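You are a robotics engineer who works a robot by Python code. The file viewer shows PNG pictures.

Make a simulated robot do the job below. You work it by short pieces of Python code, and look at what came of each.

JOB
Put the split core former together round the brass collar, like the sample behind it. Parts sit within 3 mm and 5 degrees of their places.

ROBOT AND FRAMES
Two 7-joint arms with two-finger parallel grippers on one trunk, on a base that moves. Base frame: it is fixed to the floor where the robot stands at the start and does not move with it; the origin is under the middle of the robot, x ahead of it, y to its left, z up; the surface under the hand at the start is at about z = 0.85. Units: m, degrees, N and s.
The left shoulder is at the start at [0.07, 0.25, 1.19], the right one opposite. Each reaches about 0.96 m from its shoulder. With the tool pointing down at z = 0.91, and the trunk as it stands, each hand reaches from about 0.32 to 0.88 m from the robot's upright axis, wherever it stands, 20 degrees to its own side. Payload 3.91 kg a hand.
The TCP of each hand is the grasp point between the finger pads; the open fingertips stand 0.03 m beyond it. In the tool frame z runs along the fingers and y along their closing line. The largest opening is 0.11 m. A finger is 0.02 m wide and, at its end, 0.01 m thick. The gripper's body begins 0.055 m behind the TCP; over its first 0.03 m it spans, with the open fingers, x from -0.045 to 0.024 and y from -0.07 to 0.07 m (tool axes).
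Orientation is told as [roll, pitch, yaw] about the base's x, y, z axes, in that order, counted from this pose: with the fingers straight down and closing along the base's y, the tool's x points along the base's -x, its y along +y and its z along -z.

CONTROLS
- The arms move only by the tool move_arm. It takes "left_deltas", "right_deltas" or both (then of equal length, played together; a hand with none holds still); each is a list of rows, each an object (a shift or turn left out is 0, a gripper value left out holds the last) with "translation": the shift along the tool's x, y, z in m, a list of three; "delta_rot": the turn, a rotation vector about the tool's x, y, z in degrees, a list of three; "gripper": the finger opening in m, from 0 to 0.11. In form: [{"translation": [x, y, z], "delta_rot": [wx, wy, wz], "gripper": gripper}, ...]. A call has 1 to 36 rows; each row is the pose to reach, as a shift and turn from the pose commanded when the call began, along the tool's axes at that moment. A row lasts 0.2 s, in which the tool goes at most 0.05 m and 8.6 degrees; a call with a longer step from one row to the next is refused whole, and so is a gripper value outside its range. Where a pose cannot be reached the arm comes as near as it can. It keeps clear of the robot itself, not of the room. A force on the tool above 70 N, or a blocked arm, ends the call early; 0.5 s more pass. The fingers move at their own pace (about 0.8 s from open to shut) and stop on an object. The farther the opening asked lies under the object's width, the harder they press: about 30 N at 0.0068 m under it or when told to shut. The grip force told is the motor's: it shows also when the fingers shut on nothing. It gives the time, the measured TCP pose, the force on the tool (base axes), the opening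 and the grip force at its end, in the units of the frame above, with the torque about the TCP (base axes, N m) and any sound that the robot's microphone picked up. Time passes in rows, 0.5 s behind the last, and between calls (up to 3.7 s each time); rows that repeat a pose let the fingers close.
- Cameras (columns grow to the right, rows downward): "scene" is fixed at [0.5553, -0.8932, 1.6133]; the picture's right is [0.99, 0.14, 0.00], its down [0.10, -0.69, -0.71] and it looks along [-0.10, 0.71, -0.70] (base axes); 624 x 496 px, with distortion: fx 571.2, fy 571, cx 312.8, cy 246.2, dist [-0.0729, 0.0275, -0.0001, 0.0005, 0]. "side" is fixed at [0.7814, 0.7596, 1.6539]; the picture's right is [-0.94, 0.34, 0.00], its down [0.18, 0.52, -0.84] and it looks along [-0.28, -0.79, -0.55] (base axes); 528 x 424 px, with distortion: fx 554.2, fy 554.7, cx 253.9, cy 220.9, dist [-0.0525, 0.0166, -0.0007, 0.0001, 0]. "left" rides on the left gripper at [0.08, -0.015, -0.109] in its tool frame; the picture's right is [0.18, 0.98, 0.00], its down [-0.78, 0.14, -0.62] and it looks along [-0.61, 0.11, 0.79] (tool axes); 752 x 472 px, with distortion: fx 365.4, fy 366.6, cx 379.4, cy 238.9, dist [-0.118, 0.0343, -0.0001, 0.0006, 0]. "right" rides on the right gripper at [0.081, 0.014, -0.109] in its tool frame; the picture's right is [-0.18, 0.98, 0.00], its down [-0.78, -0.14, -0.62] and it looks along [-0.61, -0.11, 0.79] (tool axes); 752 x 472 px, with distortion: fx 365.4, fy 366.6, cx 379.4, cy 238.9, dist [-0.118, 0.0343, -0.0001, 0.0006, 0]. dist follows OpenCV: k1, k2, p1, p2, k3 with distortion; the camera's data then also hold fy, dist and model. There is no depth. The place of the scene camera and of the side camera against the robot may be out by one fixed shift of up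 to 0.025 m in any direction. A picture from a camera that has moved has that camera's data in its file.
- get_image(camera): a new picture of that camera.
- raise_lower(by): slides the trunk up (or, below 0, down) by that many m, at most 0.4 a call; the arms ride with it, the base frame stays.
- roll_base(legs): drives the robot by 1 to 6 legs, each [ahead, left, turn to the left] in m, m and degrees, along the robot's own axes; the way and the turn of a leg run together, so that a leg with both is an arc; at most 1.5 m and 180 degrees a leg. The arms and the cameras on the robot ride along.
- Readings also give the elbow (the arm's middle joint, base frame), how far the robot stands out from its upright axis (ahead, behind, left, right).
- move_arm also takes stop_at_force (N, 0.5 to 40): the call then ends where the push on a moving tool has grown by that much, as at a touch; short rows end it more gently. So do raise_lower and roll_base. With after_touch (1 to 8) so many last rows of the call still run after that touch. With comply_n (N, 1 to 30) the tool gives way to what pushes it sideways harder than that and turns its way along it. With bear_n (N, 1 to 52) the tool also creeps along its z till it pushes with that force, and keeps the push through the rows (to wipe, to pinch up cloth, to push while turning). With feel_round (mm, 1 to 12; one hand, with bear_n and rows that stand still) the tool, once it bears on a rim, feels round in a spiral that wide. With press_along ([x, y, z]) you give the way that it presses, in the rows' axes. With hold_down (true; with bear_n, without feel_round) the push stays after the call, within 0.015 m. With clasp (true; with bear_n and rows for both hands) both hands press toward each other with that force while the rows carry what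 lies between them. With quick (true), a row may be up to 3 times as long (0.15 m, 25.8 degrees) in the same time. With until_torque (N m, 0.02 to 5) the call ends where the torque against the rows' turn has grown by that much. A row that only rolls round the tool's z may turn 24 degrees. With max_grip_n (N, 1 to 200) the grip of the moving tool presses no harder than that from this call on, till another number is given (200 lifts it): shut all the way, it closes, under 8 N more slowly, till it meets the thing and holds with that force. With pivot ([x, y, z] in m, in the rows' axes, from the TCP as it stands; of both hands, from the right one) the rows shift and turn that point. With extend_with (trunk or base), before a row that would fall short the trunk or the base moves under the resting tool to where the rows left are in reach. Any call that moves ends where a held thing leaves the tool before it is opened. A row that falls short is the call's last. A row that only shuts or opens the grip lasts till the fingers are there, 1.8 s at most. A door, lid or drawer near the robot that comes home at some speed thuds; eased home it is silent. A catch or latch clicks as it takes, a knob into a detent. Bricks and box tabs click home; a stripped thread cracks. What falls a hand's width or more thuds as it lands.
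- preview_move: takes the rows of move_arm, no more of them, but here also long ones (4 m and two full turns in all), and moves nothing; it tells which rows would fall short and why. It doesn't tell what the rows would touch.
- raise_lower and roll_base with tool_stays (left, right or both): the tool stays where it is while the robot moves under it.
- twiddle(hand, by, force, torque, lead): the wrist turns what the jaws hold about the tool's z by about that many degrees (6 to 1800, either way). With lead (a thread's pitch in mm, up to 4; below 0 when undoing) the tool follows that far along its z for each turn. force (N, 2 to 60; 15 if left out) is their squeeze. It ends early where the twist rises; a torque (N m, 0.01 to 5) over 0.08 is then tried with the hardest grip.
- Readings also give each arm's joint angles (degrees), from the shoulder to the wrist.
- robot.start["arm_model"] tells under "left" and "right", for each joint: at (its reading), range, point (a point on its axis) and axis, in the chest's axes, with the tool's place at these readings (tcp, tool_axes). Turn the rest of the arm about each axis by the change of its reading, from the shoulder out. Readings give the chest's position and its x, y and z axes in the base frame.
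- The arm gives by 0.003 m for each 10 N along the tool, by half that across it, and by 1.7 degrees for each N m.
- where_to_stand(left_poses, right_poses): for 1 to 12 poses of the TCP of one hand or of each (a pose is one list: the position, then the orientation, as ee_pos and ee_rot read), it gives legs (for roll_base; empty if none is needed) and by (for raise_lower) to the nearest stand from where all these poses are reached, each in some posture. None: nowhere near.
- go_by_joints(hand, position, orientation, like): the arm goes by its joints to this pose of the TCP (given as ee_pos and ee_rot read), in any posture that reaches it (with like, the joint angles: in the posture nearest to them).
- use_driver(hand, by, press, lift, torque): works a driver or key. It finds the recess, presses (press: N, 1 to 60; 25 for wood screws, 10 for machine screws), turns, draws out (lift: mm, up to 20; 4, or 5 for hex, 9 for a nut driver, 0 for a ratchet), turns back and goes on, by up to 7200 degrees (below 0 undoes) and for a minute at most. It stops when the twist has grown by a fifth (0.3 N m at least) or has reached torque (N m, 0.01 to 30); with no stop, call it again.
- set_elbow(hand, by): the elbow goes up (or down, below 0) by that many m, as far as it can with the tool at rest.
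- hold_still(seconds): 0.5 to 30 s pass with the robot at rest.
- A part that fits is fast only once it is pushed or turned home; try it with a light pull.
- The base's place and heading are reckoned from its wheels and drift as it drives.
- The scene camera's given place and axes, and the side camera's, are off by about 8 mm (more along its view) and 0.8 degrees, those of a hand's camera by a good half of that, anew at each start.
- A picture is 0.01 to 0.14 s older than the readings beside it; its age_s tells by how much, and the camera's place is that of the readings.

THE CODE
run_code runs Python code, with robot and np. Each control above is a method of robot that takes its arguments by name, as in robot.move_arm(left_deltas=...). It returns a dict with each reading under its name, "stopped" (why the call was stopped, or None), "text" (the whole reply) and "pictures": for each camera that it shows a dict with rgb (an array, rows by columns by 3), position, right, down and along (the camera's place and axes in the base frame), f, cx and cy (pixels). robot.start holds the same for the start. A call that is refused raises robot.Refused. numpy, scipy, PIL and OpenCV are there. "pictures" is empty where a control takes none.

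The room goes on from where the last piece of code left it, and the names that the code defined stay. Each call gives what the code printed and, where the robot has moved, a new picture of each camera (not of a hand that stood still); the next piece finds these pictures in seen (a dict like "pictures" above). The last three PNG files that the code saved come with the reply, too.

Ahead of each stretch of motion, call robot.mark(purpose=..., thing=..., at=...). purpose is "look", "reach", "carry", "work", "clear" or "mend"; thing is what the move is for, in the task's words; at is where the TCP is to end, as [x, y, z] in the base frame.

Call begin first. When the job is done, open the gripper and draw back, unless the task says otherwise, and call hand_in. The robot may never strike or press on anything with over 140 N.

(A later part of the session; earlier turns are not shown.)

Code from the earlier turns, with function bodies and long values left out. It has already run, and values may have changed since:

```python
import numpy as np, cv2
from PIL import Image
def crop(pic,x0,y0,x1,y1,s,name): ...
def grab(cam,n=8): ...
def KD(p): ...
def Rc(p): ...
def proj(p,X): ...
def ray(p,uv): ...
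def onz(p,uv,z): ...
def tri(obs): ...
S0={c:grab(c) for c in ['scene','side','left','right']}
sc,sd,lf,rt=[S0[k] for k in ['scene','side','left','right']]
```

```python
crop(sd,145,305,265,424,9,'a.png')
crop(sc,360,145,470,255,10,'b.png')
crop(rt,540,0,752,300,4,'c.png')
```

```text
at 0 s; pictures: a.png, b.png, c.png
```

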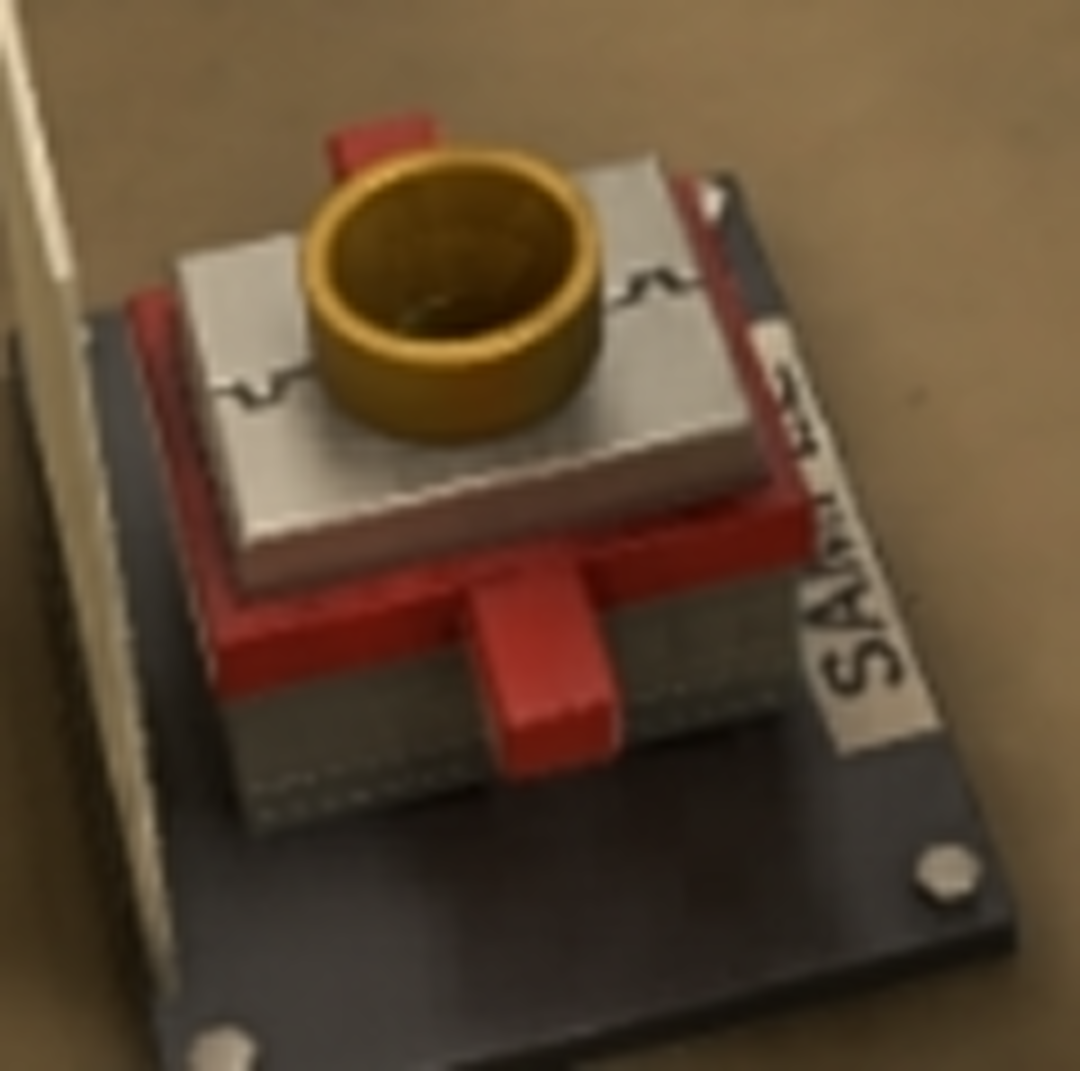

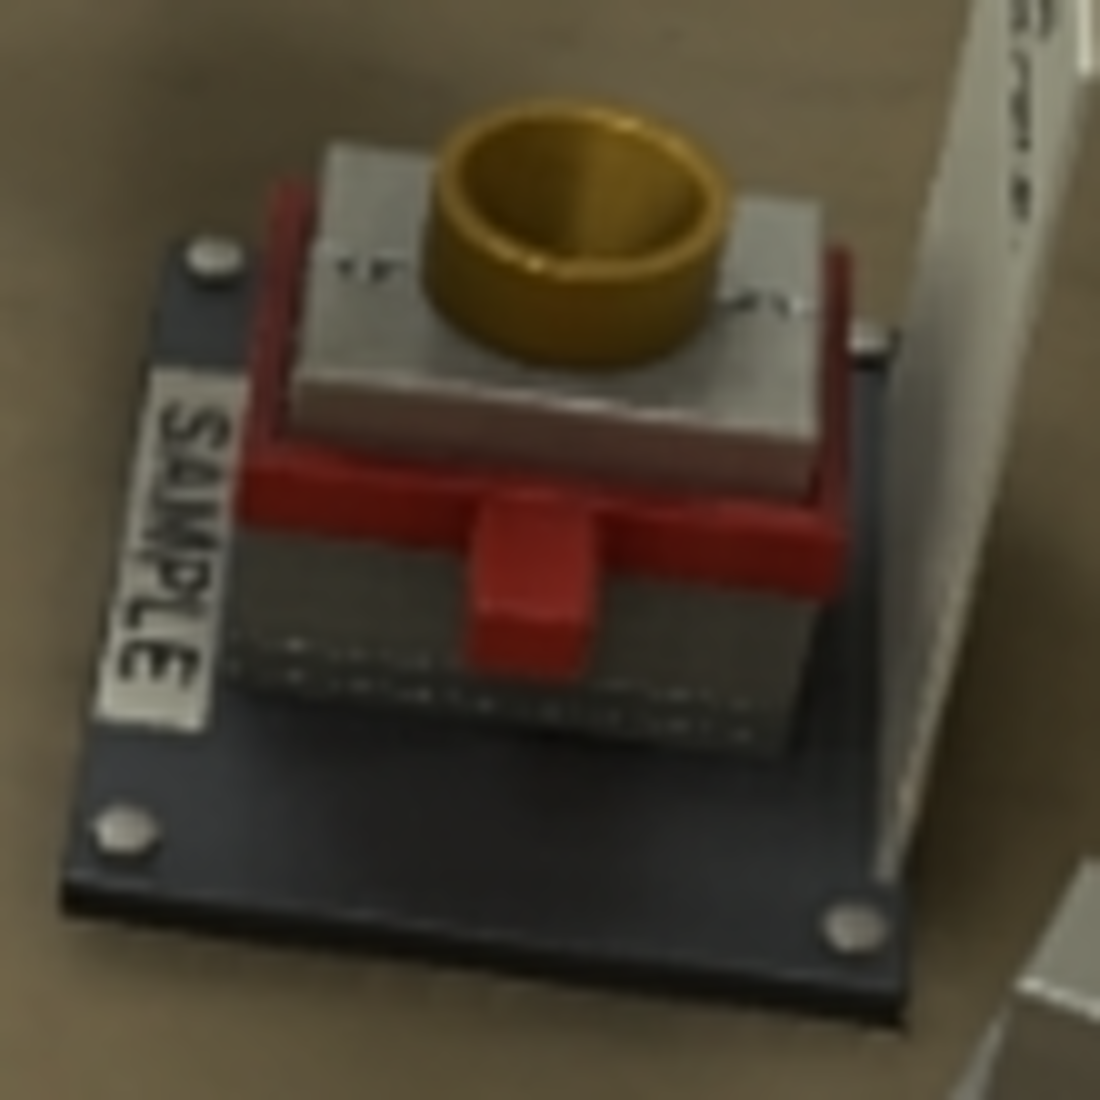

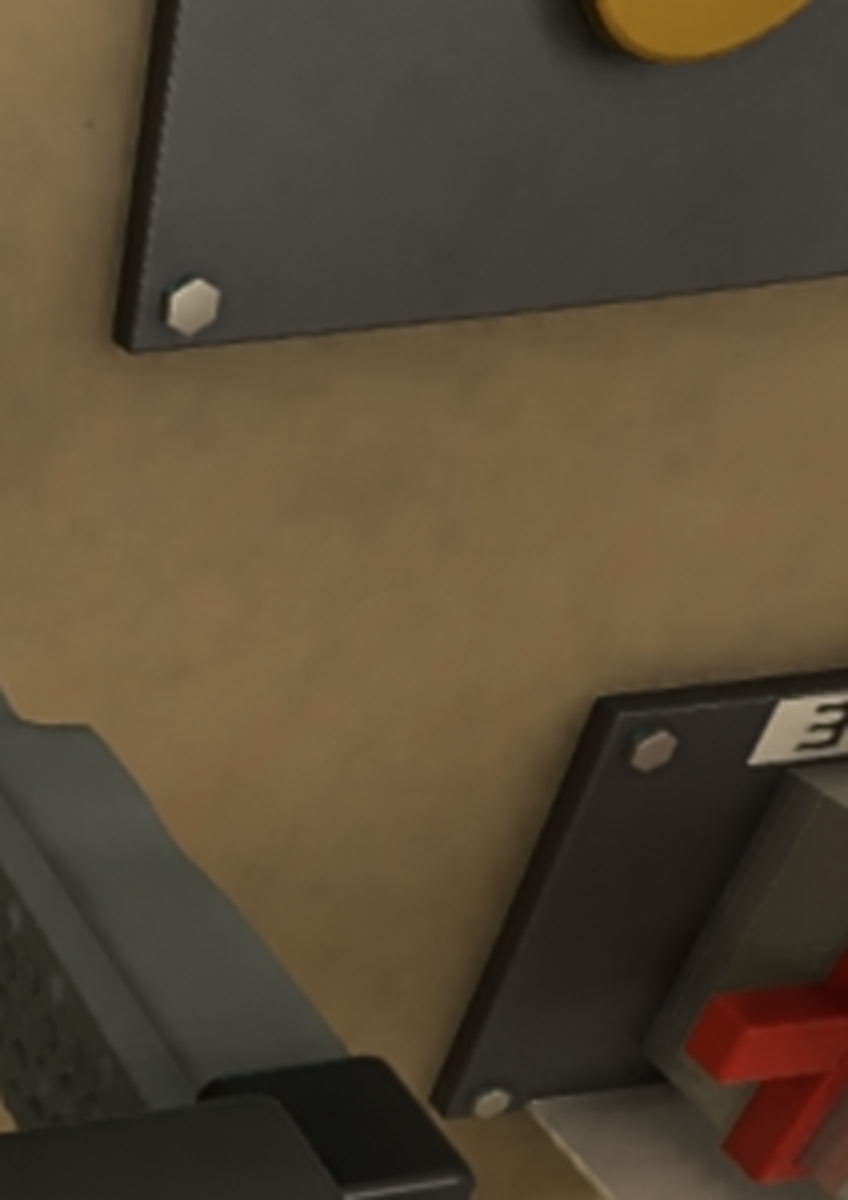

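```python
from scipy.optimize import least_squares
from scipy.spatial.transform import Rotation as Rot
def U(x0,y0,s): return lambda X,Y:(x0+(X+0.5)/s-0.5,y0+(Y+0.5)/s-0.5)
V={'sc0':('scene',sc),'sd0':('side',sd),'lf0':('left',lf),'rt0':('right',rt)}
OB=[]
def add(v,u,d):
    for k,xy in d.items(): OB.append((v,k,np.array(u(*xy))))
add('sc0',U(360,145,10),dict(SB1=(214,256),SB2=(127,828),SB3=(855,927),ST1=(329,144),ST4=(823,201),ST3=(816,435),ST2=(295,376),SCUP=(581,188)))
add('sd0',U(145,305,9),dict(SB1=(948,870),ST1=(754,421),ST2=(655,157),ST3=(177,259),ST4=(246,543),SCUP=(453,254)))
add('lf0',U(300,80,5),dict(SB1=(1018,357),SB2=(270,189),SB3=(180,676),SB4=(823,794),ST1=(832,525),ST2=(492,459),ST3=(396,818),SCUP=(611,735)))
add('sd0',U(60,170,4),dict(SB4=(439,1007),CUP=(722,270)))
add('rt0',U(540,0,4),dict(SB2=(654,751),SB3=(491,1103),WB3=(193,306)))
add('sd0',U(250,240,8),dict(WB3=(104,205),WB2=(560,115),WB4=(339,649),COL=(462,339)))
add('sc0',U(160,180,5),dict(WB3=(623,494),WB4=(722,153),CUP=(637,685),A_bl=(149,969),A_br=(488,899),A_fr=(466,799),A_fl=(134,864),A_sbl=(142,1057),A_sbr=(525,979)))
add('rt0',U(250,0,5),dict(CUP=(1190,607),A_bl=(100,151),A_br=(516,707),A_fr=(707,582),A_sbl=(89,108)))
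add('sc0',U(375,330,9),dict(Fi1=(172,345),Fi4=(745,274),Fi3=(890,678),Fi2=(288,754),Fo1=(118,316),Fo4=(768,238),Fo3=(945,708),Fo2=(248,800)))
add('sd0',U(95,215,12),dict(Fi1=(812,342),Fi4=(343,525),Fi3=(182,331),Fi2=(640,172),Fo1=(862,345),Fo4=(331,558),Fo3=(132,327),Fo2=(648,138)))
add('lf0',U(20,90,5),dict(Fo2=(73,181),Fo1=(393,130),Fo4=(604,537),Fo3=(326,570),Fi2=(110,207),Fi3=(333,545),Fi4=(571,517),B_bl=(1251,772),B_fl=(1381,830),B_sbl=(1268,670),B_sfl=(1416,739),B_gbl=(1303,580),B_gfl=(1439,649)))
add('sc0',U(440,220,11),dict(B_bl=(240,258),B_br=(845,485),B_fl=(314,117),B_fr=(908,337),B_sbl=(150,411),B_sbr=(817,675),B_sfr=(890,499),B_gbl=(102,588),B_gbr=(755,842)))
add('sd0',U(65,275,10),dict(B_bl=(682,206),B_br=(195,190),B_fl=(642,334),B_fr=(135,320),B_sbl=(742,314),B_sfl=(697,465)))
CN=['scene','side','left','right']
def corr(p,c):
    q=dict(p);R=Rc(p)
    R2=Rot.from_rotvec(c[3:6]).as_matrix()@R
    q['position']=p['position']+R.T@c[:3]
    q['right'],q['down'],q['along']=R2
    return q
CAL={c:np.zeros(6) for c in CN}; SH=np.zeros(3)
def cam(p,name):
    q=corr(p,CAL[name])
    if name in('scene','side'): q['position']=q['position']+SH
    return q
extra=lambda L:[]
def BA(verbose=True):
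    global SH,L
    cnt={}
    for v,k,uv in OB: cnt.setdefault(k,[]).append((v,uv))
    names=[k for k in cnt if len(cnt[k])>=2]
    X0=[tri([(cam(V[v][1],V[v][0]),uv) for v,uv in cnt[k]])[0] for k in names]
    x0=np.r_[np.concatenate([CAL[c] for c in CN]),SH,np.ravel(X0)]
    byv={v:[(names.index(k),uv) for vv,k,uv in OB if vv==v and k in names] for v in V}
    byv={v:(np.array([a for a,b in o]),np.array([b for a,b in o])) for v,o in byv.items() if o}
    def f(x,out=False):
        X=x[27:].reshape(-1,3);r=[];o={}
        for v,(ii,uv) in byv.items():
            n,p=V[v];i=CN.index(n);q=corr(p,x[6*i:6*i+6])
            if i<2:q['position']=q['position']+x[24:27]
            e=proj(q,X[ii])-uv;o[v]=e;r.append(e.ravel()/0.4)
        if out:return o
        for i in range(4):
            s=1 if i<2 else .55
            r.append(x[6*i:6*i+3]/(np.array([.005,.005,.008])*s));r.append(x[6*i+3:6*i+6]/(np.radians(.5)*s))
        r.append(x[24:27]/0.012)
        r.append(np.array(extra(dict(zip(names,X)))))
        return np.concatenate(r)
    s=least_squares(f,x0,loss='soft_l1',f_scale=2,x_scale=0.001)
    x=s.x
    for i,c in enumerate(CN):CAL[c]=x[6*i:6*i+6]
    SH=x[24:27];L=dict(zip(names,x[27:].reshape(-1,3)))
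    if verbose:
        for c in CN:print(c,np.round(CAL[c][:3]*1e3,1),np.round(np.degrees(CAL[c][3:]),2))
        print('SH',np.round(SH*1e3,1))
        for v,e in f(x,True).items():
            print(v,'rms',np.round(np.sqrt((e**2).mean()),2),[(names[i],np.round(a,1)) for i,a in zip(byv[v][0],e) if np.abs(a).max()>1])
    return L
def extra(L):
    r=[]
    for grp,s in [(['SB1','SB2','SB3','SB4','WB3','WB4'],.0005),(['ST1','ST2','ST3','ST4'],.0005),(['A_bl','A_br','A_fr','B_bl','B_br','B_fl','B_fr'],.0005),(['Fi1','Fi2','Fi3','Fi4','Fo1','Fo2','Fo3','Fo4'],.0007)]:
        z=np.array([L[k][2] for k in grp]);r+=list((z-z.mean())/s)
    return r
np.set_printoptions(precision=4,suppress=True,linewidth=160)
BA()
for k,v in L.items():print(k,v)
```

```text
scene [ 0.9  0.8 -4. ] [-0.1  -0.51  0.78]
side [ 0.3 -2.1 -3.5] [ 0.53  0.16 -0.04]
left [-2.5  0.3 -2.4] [-0.16  0.18  0.14]
right [ 3.  -1.8  2.4] [ 0.16 -0.32 -0.32]
SH [ 4.7 -8.6 23.6]
sc0 rms 0.19 []
sd0 rms 0.21 []
lf0 rms 0.16 []
rt0 rms 0.09 []
SB1 [0.5804 0.1467 0.8645]
SB2 [ 0.573  -0.0484  0.8646]
SB3 [ 0.7184 -0.0544  0.8645]
ST1 [0.5995 0.0873 0.9395]
ST4 [0.7022 0.0846 0.9396]
ST3 [0.699  0.0056 0.9398]
ST2 [0.5972 0.0086 0.9394]
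SCUP [0.6488 0.0462 0.9634]
SB4 [0.7257 0.1409 0.8646]
CUP [ 0.4453 -0.3133  0.883 ]
WB3 [ 0.423  -0.2122  0.8646]
WB4 [ 0.4298 -0.0173  0.8644]
A_bl [ 0.3305 -0.4748  0.9286]
A_br [ 0.4238 -0.4352  0.9287]
A_fr [ 0.409  -0.4008  0.9286]
A_sbl [ 0.3267 -0.484   0.8948]
Fi1 [ 0.6295 -0.3774  0.8664]
Fi4 [ 0.7311 -0.3476  0.8664]
Fi3 [ 0.7535 -0.4265  0.8661]
Fi2 [ 0.652  -0.4559  0.8665]
Fo1 [ 0.6197 -0.3717  0.8658]
Fo4 [ 0.7358 -0.3387  0.8664]
Fo3 [ 0.7628 -0.4312  0.8663]
Fo2 [ 0.6465 -0.4646  0.866 ]
B_bl [ 0.7353 -0.1337  0.9284]
B_fl [ 0.749  -0.0984  0.9285]
B_sbl [ 0.727  -0.1369  0.8939]
B_sfl [ 0.7435 -0.0949  0.8945]
B_gbl [ 0.7266 -0.137   0.8498]
B_br [ 0.8294 -0.1724  0.9284]
B_fr [ 0.8441 -0.1361  0.9284]
at 0 s; pictures: none, as the robot has not moved
```

```python
def ortho(p,c,z,yaw=0,half=(0.08,0.06),res=0.00015,grid=0.01):
    nx,ny=int(2*half[0]/res),int(2*half[1]/res)
    gx,gy=np.meshgrid((np.arange(nx)-nx/2+.5)*res,-(np.arange(ny)-ny/2+.5)*res)
    a=np.radians(yaw)
    X=np.stack([c[0]+gx*np.cos(a)-gy*np.sin(a),c[1]+gx*np.sin(a)+gy*np.cos(a),np.full_like(gx,z)],-1).reshape(-1,3)
    uv=proj(p,X).reshape(ny,nx,2).astype(np.float32)
    im=cv2.remap(p['rgb'],uv[...,0],uv[...,1],cv2.INTER_CUBIC)
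    if grid:
        o=im.copy()
        for k in range(-30,31):
            x=int(round(nx/2-.5+k*grid/res));y=int(round(ny/2-.5-k*grid/res))
            col=(0,255,0) if k==0 else (0,200,255)
            cv2.line(o,(x,0),(x,ny),col,1);cv2.line(o,(0,y),(nx,y),col,1)
            cv2.putText(o,str(int(round(k*grid*1000))),(x+2,12),0,.4,(255,255,255));cv2.putText(o,str(int(round(k*grid*1000))),(2,y-2),0,.4,(255,255,255))
        im=cv2.addWeighted(im,.6,o,.4,0)
    return im
def save(im,n):Image.fromarray(im).save(n)
csc,csd,clf,crt=cam(sc,'scene'),cam(sd,'side'),cam(lf,'left'),cam(rt,'right')
save(ortho(crt,(0.3619,-0.4191),0.9286,23,res=0.00012),'a.png')
print(tri([(csd,U(250,240,8)(462,339))]+[(csc,U(160,180,5)(500,272))]))
save(np.hstack([ortho(p,(0.3537,-0.1122),0.873,-2,half=(.04,.04)) for p in (csc,csd,crt)]),'b.png')
# card
ca=tri([(csc,U(435,100,10)(320,68)),(csd,U(60,170,4)(368,663))]);cb=tri([(csc,U(435,100,10)(338,523)),(csd,U(60,170,4)(313,415))])
print(ca,cb)
a,b=ca[0],cb[0]
s,t=np.meshgrid(np.linspace(0,1,900),np.linspace(0,0.10,600))
X=a+(b-a)*s[...,None]-np.array([0,0,1])*t[...,None]+np.array([-0.001,0,0])
uv=proj(csc,X.reshape(-1,3)).reshape(600,900,2).astype(np.float32)
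save(cv2.normalize(cv2.remap(sc['rgb'],uv[...,0],uv[...,1],cv2.INTER_CUBIC),None,0,255,cv2.NORM_MINMAX),'c.png')
```

```text
(array([ 0.3547, -0.111 ,  0.8732]), [array([-0.5,  0.2]), array([-0.6, -0.3])])
(array([0.7321, 0.1225, 1.0582]), [array([-0.1, -0. ]), array([-0.1,  0. ])]) (array([ 0.7263, -0.0361,  1.0582]), [array([-0.2, -0. ]), array([-0.2,  0. ])])
at 0 s; pictures: a.png, b.png, c.png
```

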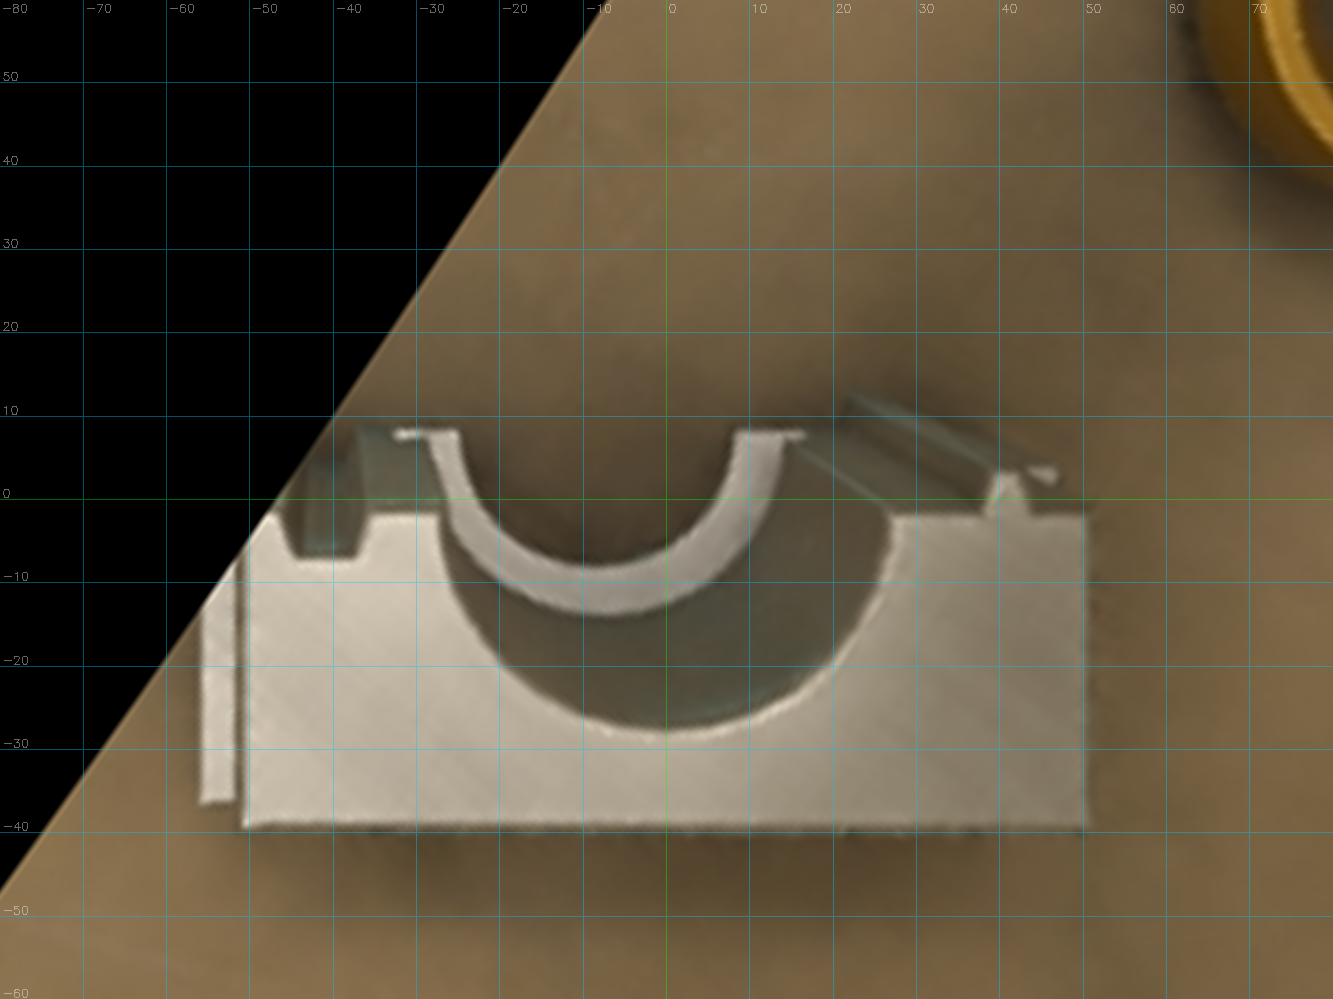

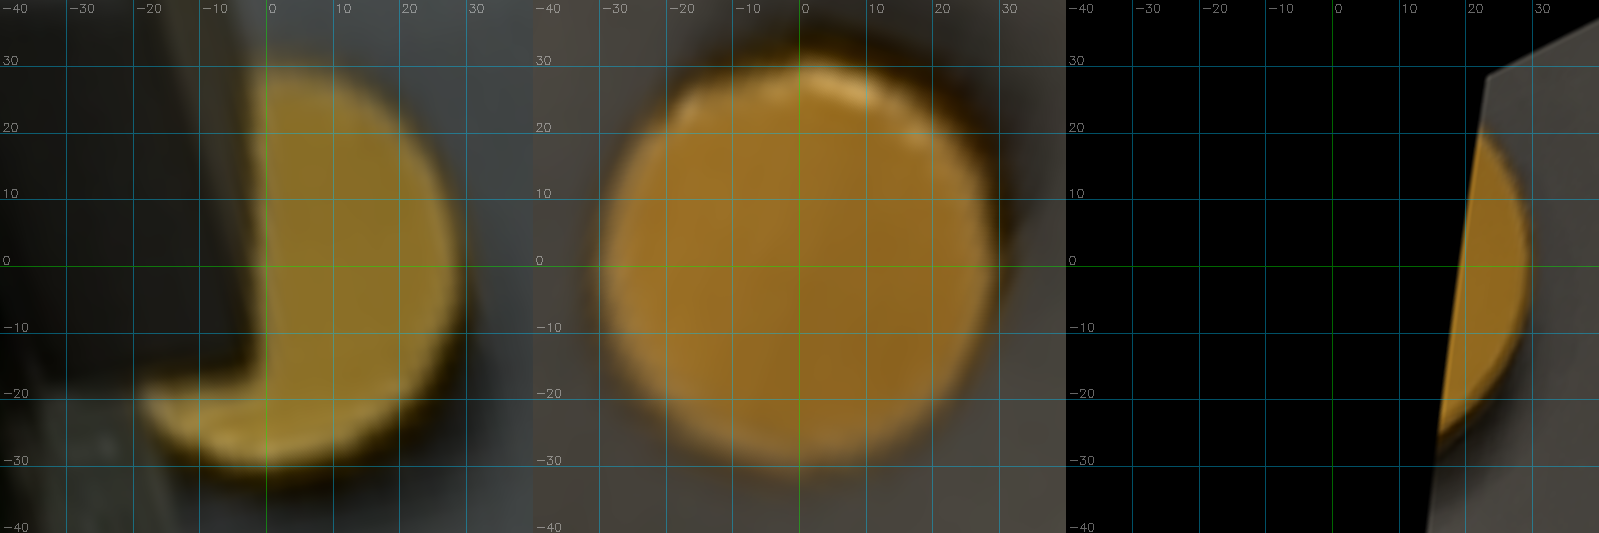

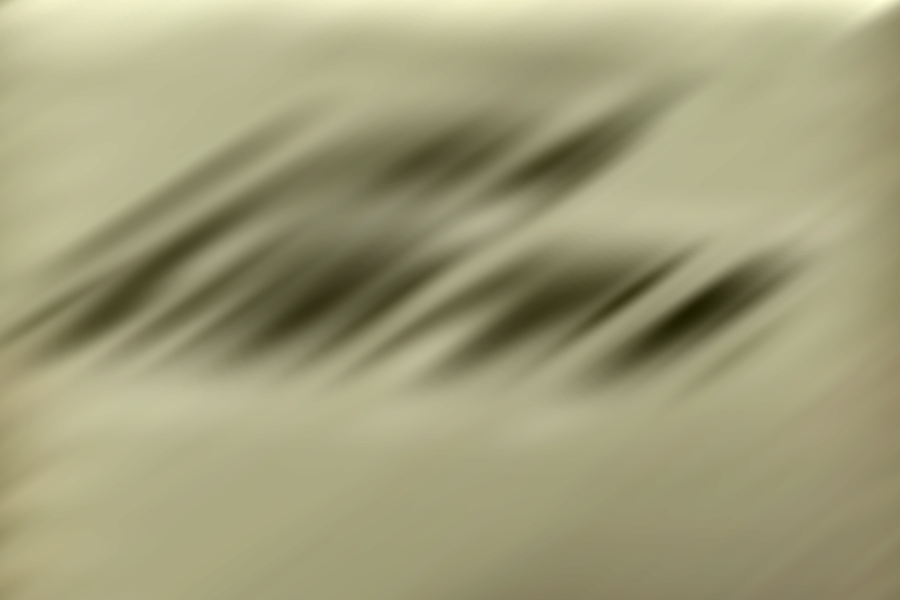

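```python
from scipy.interpolate import CubicSpline, PchipInterpolator
from scipy.spatial.transform import Slerp
R0=np.diag([-1.,1,-1])
def RT(rpy): return Rot.from_euler('xyz',rpy,degrees=True).as_matrix()@R0
ST=robot.start
def state():
    global ST
    ST=robot.get_image(camera='scene') 
    return ST
print([k for k in state().keys()])
def pose(h,s=None):
    s=s or ST
    return np.array(s[h+'_ee_pos'],float),np.array(s[h+'_ee_rot'],float)
def path(h,wps,n=None,grip=None,step=0.035,astep=7.5,start=None,ease=True):
    """wps: list of (pos,rpy); smooth path, rows relative to the present pose"""
    p0,r0=start or pose(h)
    r0=r0.copy(); r0[2]+=360*np.round((wps[0][1][2]-r0[2])/360)
    Q=np.array([np.r_[p0,r0]]+[np.r_[p,r] for p,r in wps])
    d=np.maximum(np.linalg.norm(np.diff(Q[:,:3],axis=0),axis=1)/step,np.linalg.norm(np.diff(Q[:,3:],axis=0),axis=1)/astep)+1e-6
    t=np.r_[0,np.cumsum(d)]
    f=PchipInterpolator(t,Q)
    tt=np.linspace(0,t[-1],600);QQ=f(tt)
    ds=np.maximum(np.linalg.norm(np.diff(QQ[:,:3],axis=0),axis=1)/step,np.linalg.norm(np.diff(QQ[:,3:],axis=0),axis=1)/astep)+1e-9
    s=np.r_[0,np.cumsum(ds)]
    n=n or max(1,int(np.ceil(s[-1]+(2 if ease else 0))))
    w=np.ones(n)
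    if ease and n>=4: w[0]=w[-1]=.35;w[1]=w[-2]=.75
    u=np.cumsum(w)/w.sum()*s[-1]
    Pts=f(np.interp(u,s,tt));Ra=RT(r0);rows=[]
    for i,q in enumerate(Pts):
        row={'translation':(Ra.T@(q[:3]-p0)).tolist(),'delta_rot':np.degrees(Rot.from_matrix(Ra.T@RT(q[3:])).as_rotvec()).tolist()}
        if grip is not None: row['gripper']=float(grip)
        rows.append(row)
    return rows
def show(r,h='right'):
    global ST
    ST=r
    print('stopped:',r['stopped'],'t',r['t'])
    for k in ['ee_pos','ee_rot','ft_force','wrist_torque','gripper_width','grasp_force','joint angles']:print(' ',k,r[h+'_'+k],end=';')
    print()
    for l in r['text'].split('\n'):
        if not l.startswith(('left_','right_','t:','trunk','robot x','stands','chest')): print('  |',l)
def rz(a): a=np.radians(a);return np.array([[np.cos(a),-np.sin(a),0],[np.sin(a),np.cos(a),0],[0,0,1]])
gA=np.array([0.3619,-0.4191,0.9316])+rz(23)@np.array([0,-0.0325,0])
print(gA)
# left park
def camat(p,h,pos,rpy):
    p0,r0=pose(h,robot.start);Ra=RT(r0);Rb=RT(rpy);q=dict(p);M=Rb@Ra.T
    q['position']=np.array(pos)+M@(p['position']-p0)
    for k in('right','down','along'):q[k]=M@p[k]
    return q
lp=(np.array([0.40,0.23,1.10]),np.array([0,-32,-55.]))
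q=camat(clf,'left',*lp);print(q['position'],proj(q,[[0.732,0.12,1.05],[0.726,-0.03,1.05],[0.73,0.05,1.0],[0.354,-0.112,0.87],[0.354,-0.112,0.96]]))
rl=path('left',[lp]);n=len(rl);print(n)
rr=path('right',[(gA+[0,0,0.10],[0,0,21]),(gA+[0,0,0.055],[0,0,23])],n=n,grip=0.05)
print(robot.preview_move(left_deltas=rl,right_deltas=rr)['text'])
```

```text
['stopped', 'text', 'taken', 'pictures']
[ 0.3746 -0.449   0.9316]
[0.31   0.3254 1.1504] [[520.1594 300.8662]
 [423.6893 307.9295]
 [471.6404 269.2072]
 [185.9137 106.1204]
 [162.4782 168.5988]]
Traceback (most recent call last):
  File "code8", line 55, in <module>
    rl=path('left',[lp]);n=len(rl);print(n)
  File "code8", line 17, in path
    p0,r0=start or pose(h)
                   ~~~~^^^
  File "code8", line 14, in pose
    return np.array(s[h+'_ee_pos'],float),np.array(s[h+'_ee_rot'],float)
                    ~^^^^^^^^^^^^^
KeyError: 'left_ee_pos'
at 0 s; pictures: none, as the robot has not moved
```

```python
ST=robot.start
lp=(np.array([0.41,0.22,1.12]),np.array([0,-38,-42.]))
q=camat(clf,'left',*lp);print(q['position'],proj(q,[[0.732,0.12,1.05],[0.726,-0.03,1.05],[0.73,0.05,1.0],[0.354,-0.112,0.87],[0.354,-0.112,0.96]]))
rl=path('left',[lp]);n=len(rl);print(n)
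rr=path('right',[(gA+[0,0,0.055],[0,0,23])],n=n,grip=0.05)
print(robot.preview_move(left_deltas=rl,right_deltas=rr)['text'])
```

```text
[0.2974 0.2958 1.1565] [[464.3441 257.4339]
 [367.7837 258.6977]
 [419.0897 223.806 ]
 [119.1073   7.6995]
 [ 88.8189  79.8965]]
10
left hand would fall short: row 9, 10 (row 9: joint 4 at its end (1 is at the shoulder); short by 0.013 m and 3.0 degrees; the last pose is in reach with the trunk moved by -0.05 m; with extend_with the robot looks for a place from which the rows are in reach)
at 0 s; pictures: scene, side
```

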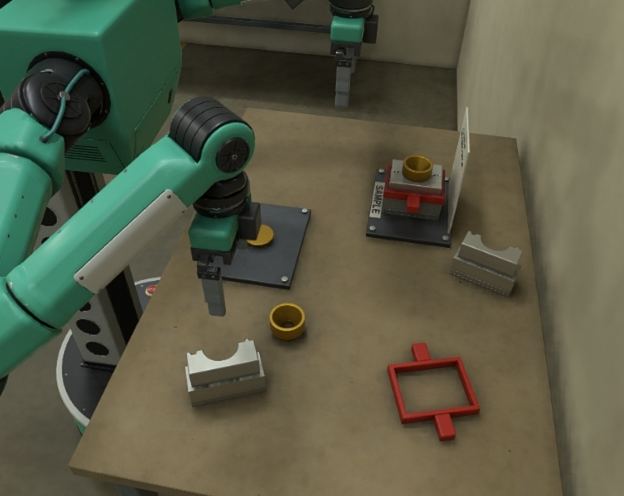

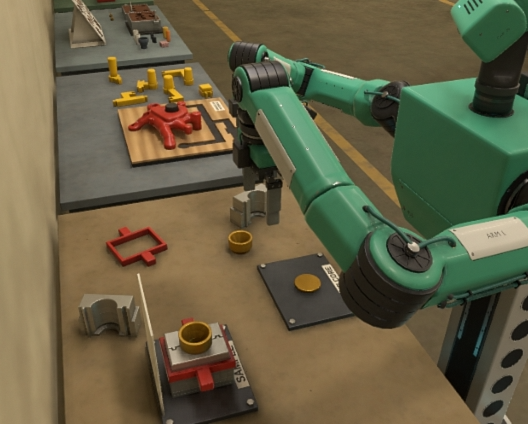

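```python
for lp in [(np.array([0.44,0.27,1.19]),np.array([0,-30,-50.])),(np.array([0.45,0.28,1.17]),np.array([0,-30,-52.])),(np.array([0.45,0.25,1.17]),np.array([0,-32,-50.]))]:
    q=camat(clf,'left',*lp);print(q['position'],proj(q,[[0.732,0.12,1.05],[0.726,-0.03,1.05],[0.73,0.05,1.0],[0.354,-0.112,0.87],[0.354,-0.112,0.96]]).round().tolist())
    rl=path('left',[lp]);n=len(rl);print(n)
    rr=path('right',[(gA+[0,0,0.055],[0,0,23])],n=n,grip=0.05)
    print(robot.preview_move(left_deltas=rl,right_deltas=rr)['text'])
```

```text
[0.3432 0.3558 1.2449] [[452.0, 238.0], [367.0, 255.0], [411.0, 216.0], [147.0, 47.0], [120.0, 98.0]]
11
every row is in reach
[0.3562 0.3691 1.2249] [[450.0, 251.0], [366.0, 267.0], [410.0, 228.0], [141.0, 64.0], [114.0, 117.0]]
11
every row is in reach
[0.352  0.3372 1.2204] [[463.0, 239.0], [372.0, 254.0], [419.0, 214.0], [136.0, 33.0], [108.0, 89.0]]
10
every row is in reach
at 0 s; pictures: scene, side
```

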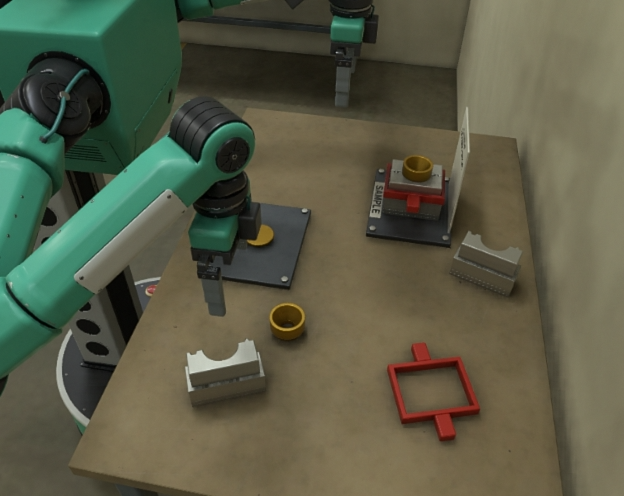

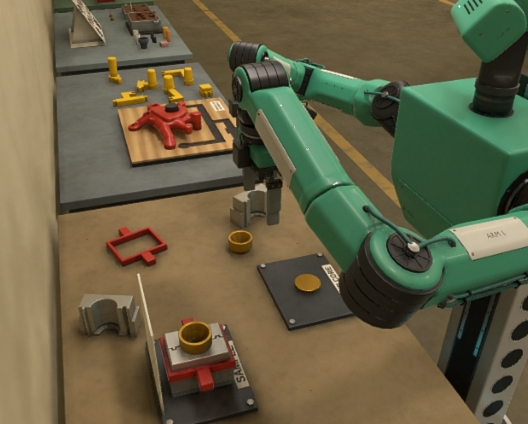

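```python
lp=(np.array([0.45,0.28,1.17]),np.array([0,-30,-52.]))
rl=path('left',[lp]);n=len(rl)
rr=path('right',[(gA+[0,0,0.055],[0,0,23])],n=n,grip=0.045)
robot.mark(purpose='reach',thing='first half of the core former',at=(gA+[0,0,0.055]).tolist())
r=robot.move_arm(left_deltas=rl,right_deltas=rr);show(r);show(r,'left')
S1={c:grab(c) for c in CN};ST1=r
crop(S1['left'],340,190,480,290,9,'a.png')
```

```text
stopped: None t 3.6
  ee_pos [0.3734, -0.4474, 0.9867];  ee_rot [0.0, 0.0, 23.0];  ft_force [0.5, -0.3, -0.2];  wrist_torque [0.02, -0.04, -0.01];  gripper_width 0.0449;  grasp_force 0.0;  joint angles [28.9, 97.5, -35.2, 130.5, -89.0, 81.1, -166.6];
  | left joints allow a turn about the tool's z of: [0.0, -340.0]
  | right joints allow a turn about the tool's z of: [340.0, 0.0]
stopped: None t 3.6
  ee_pos [0.4477, 0.2808, 1.1705];  ee_rot [0.1, -30.0, -52.2];  ft_force [-0.4, 0.0, 0.9];  wrist_torque [0.03, 0.0, 0.02];  gripper_width 0.1102;  grasp_force 0.1;  joint angles [61.4, 67.4, -28.6, 129.8, -79.6, 93.4, -172.6];
  | left joints allow a turn about the tool's z of: [0.0, -340.0]
  | right joints allow a turn about the tool's z of: [340.0, 0.0]
at 4 s; pictures: scene, right, left, side, a.png
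```

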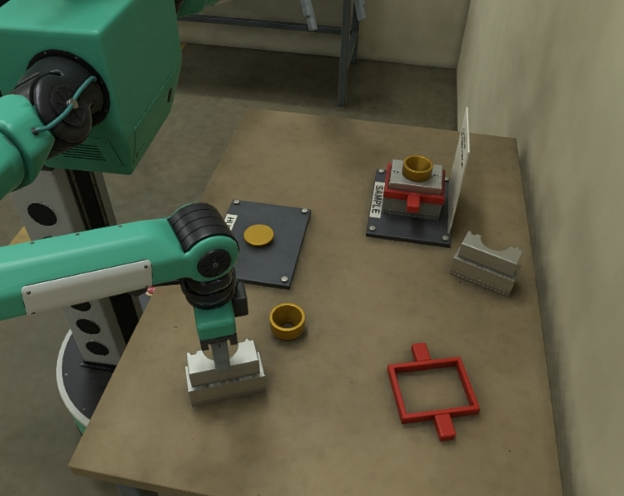

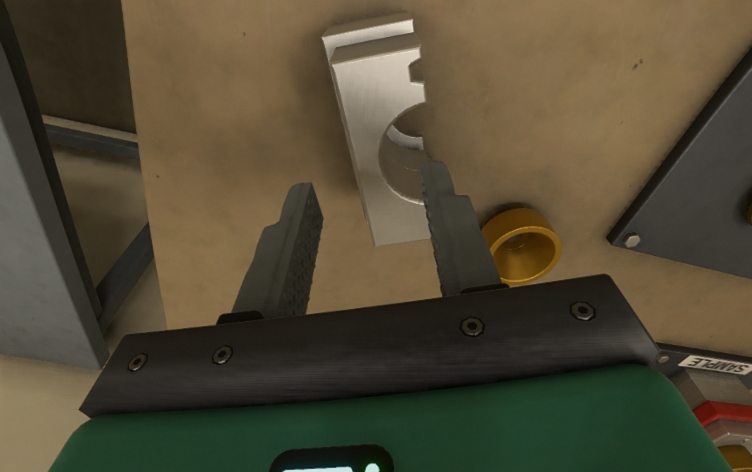

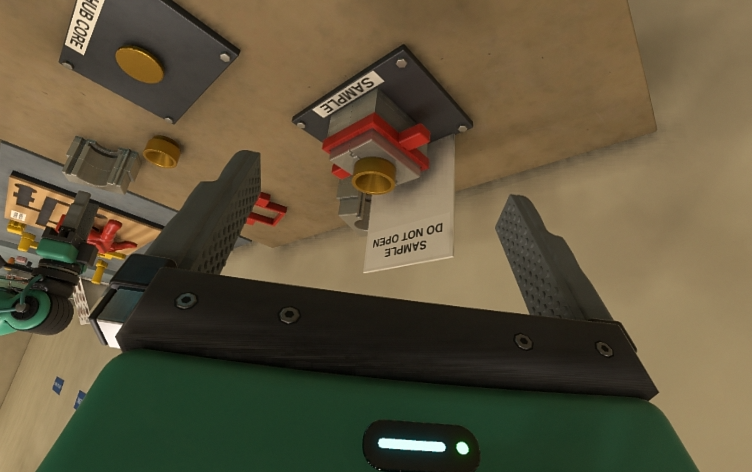

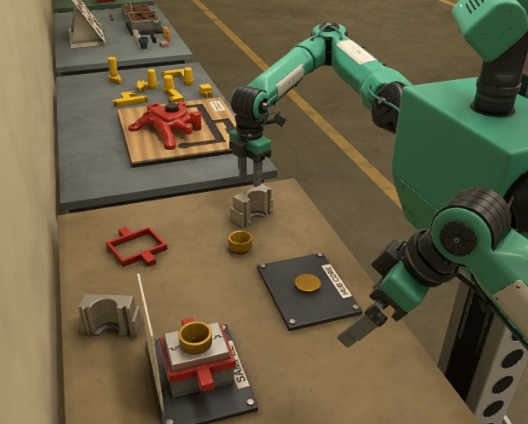

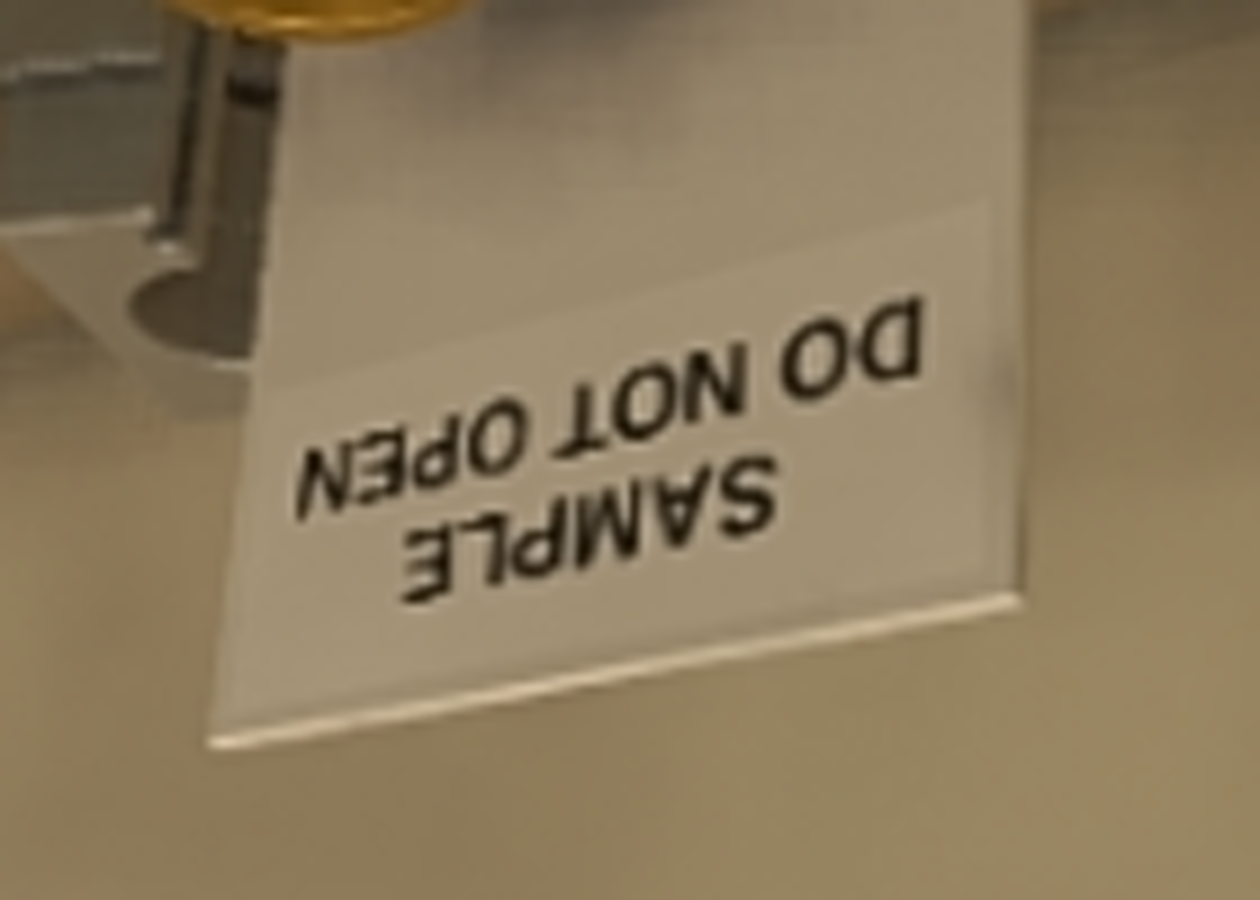

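```python
crop(S1['right'],270,0,490,260,5,'a.png')
crop(S1['right'],470,190,752,400,5,'b.png')
crop(S1['left'],40,0,490,210,4,'c.png')
```

```text
at 4 s; pictures: a.png, b.png, c.png
```

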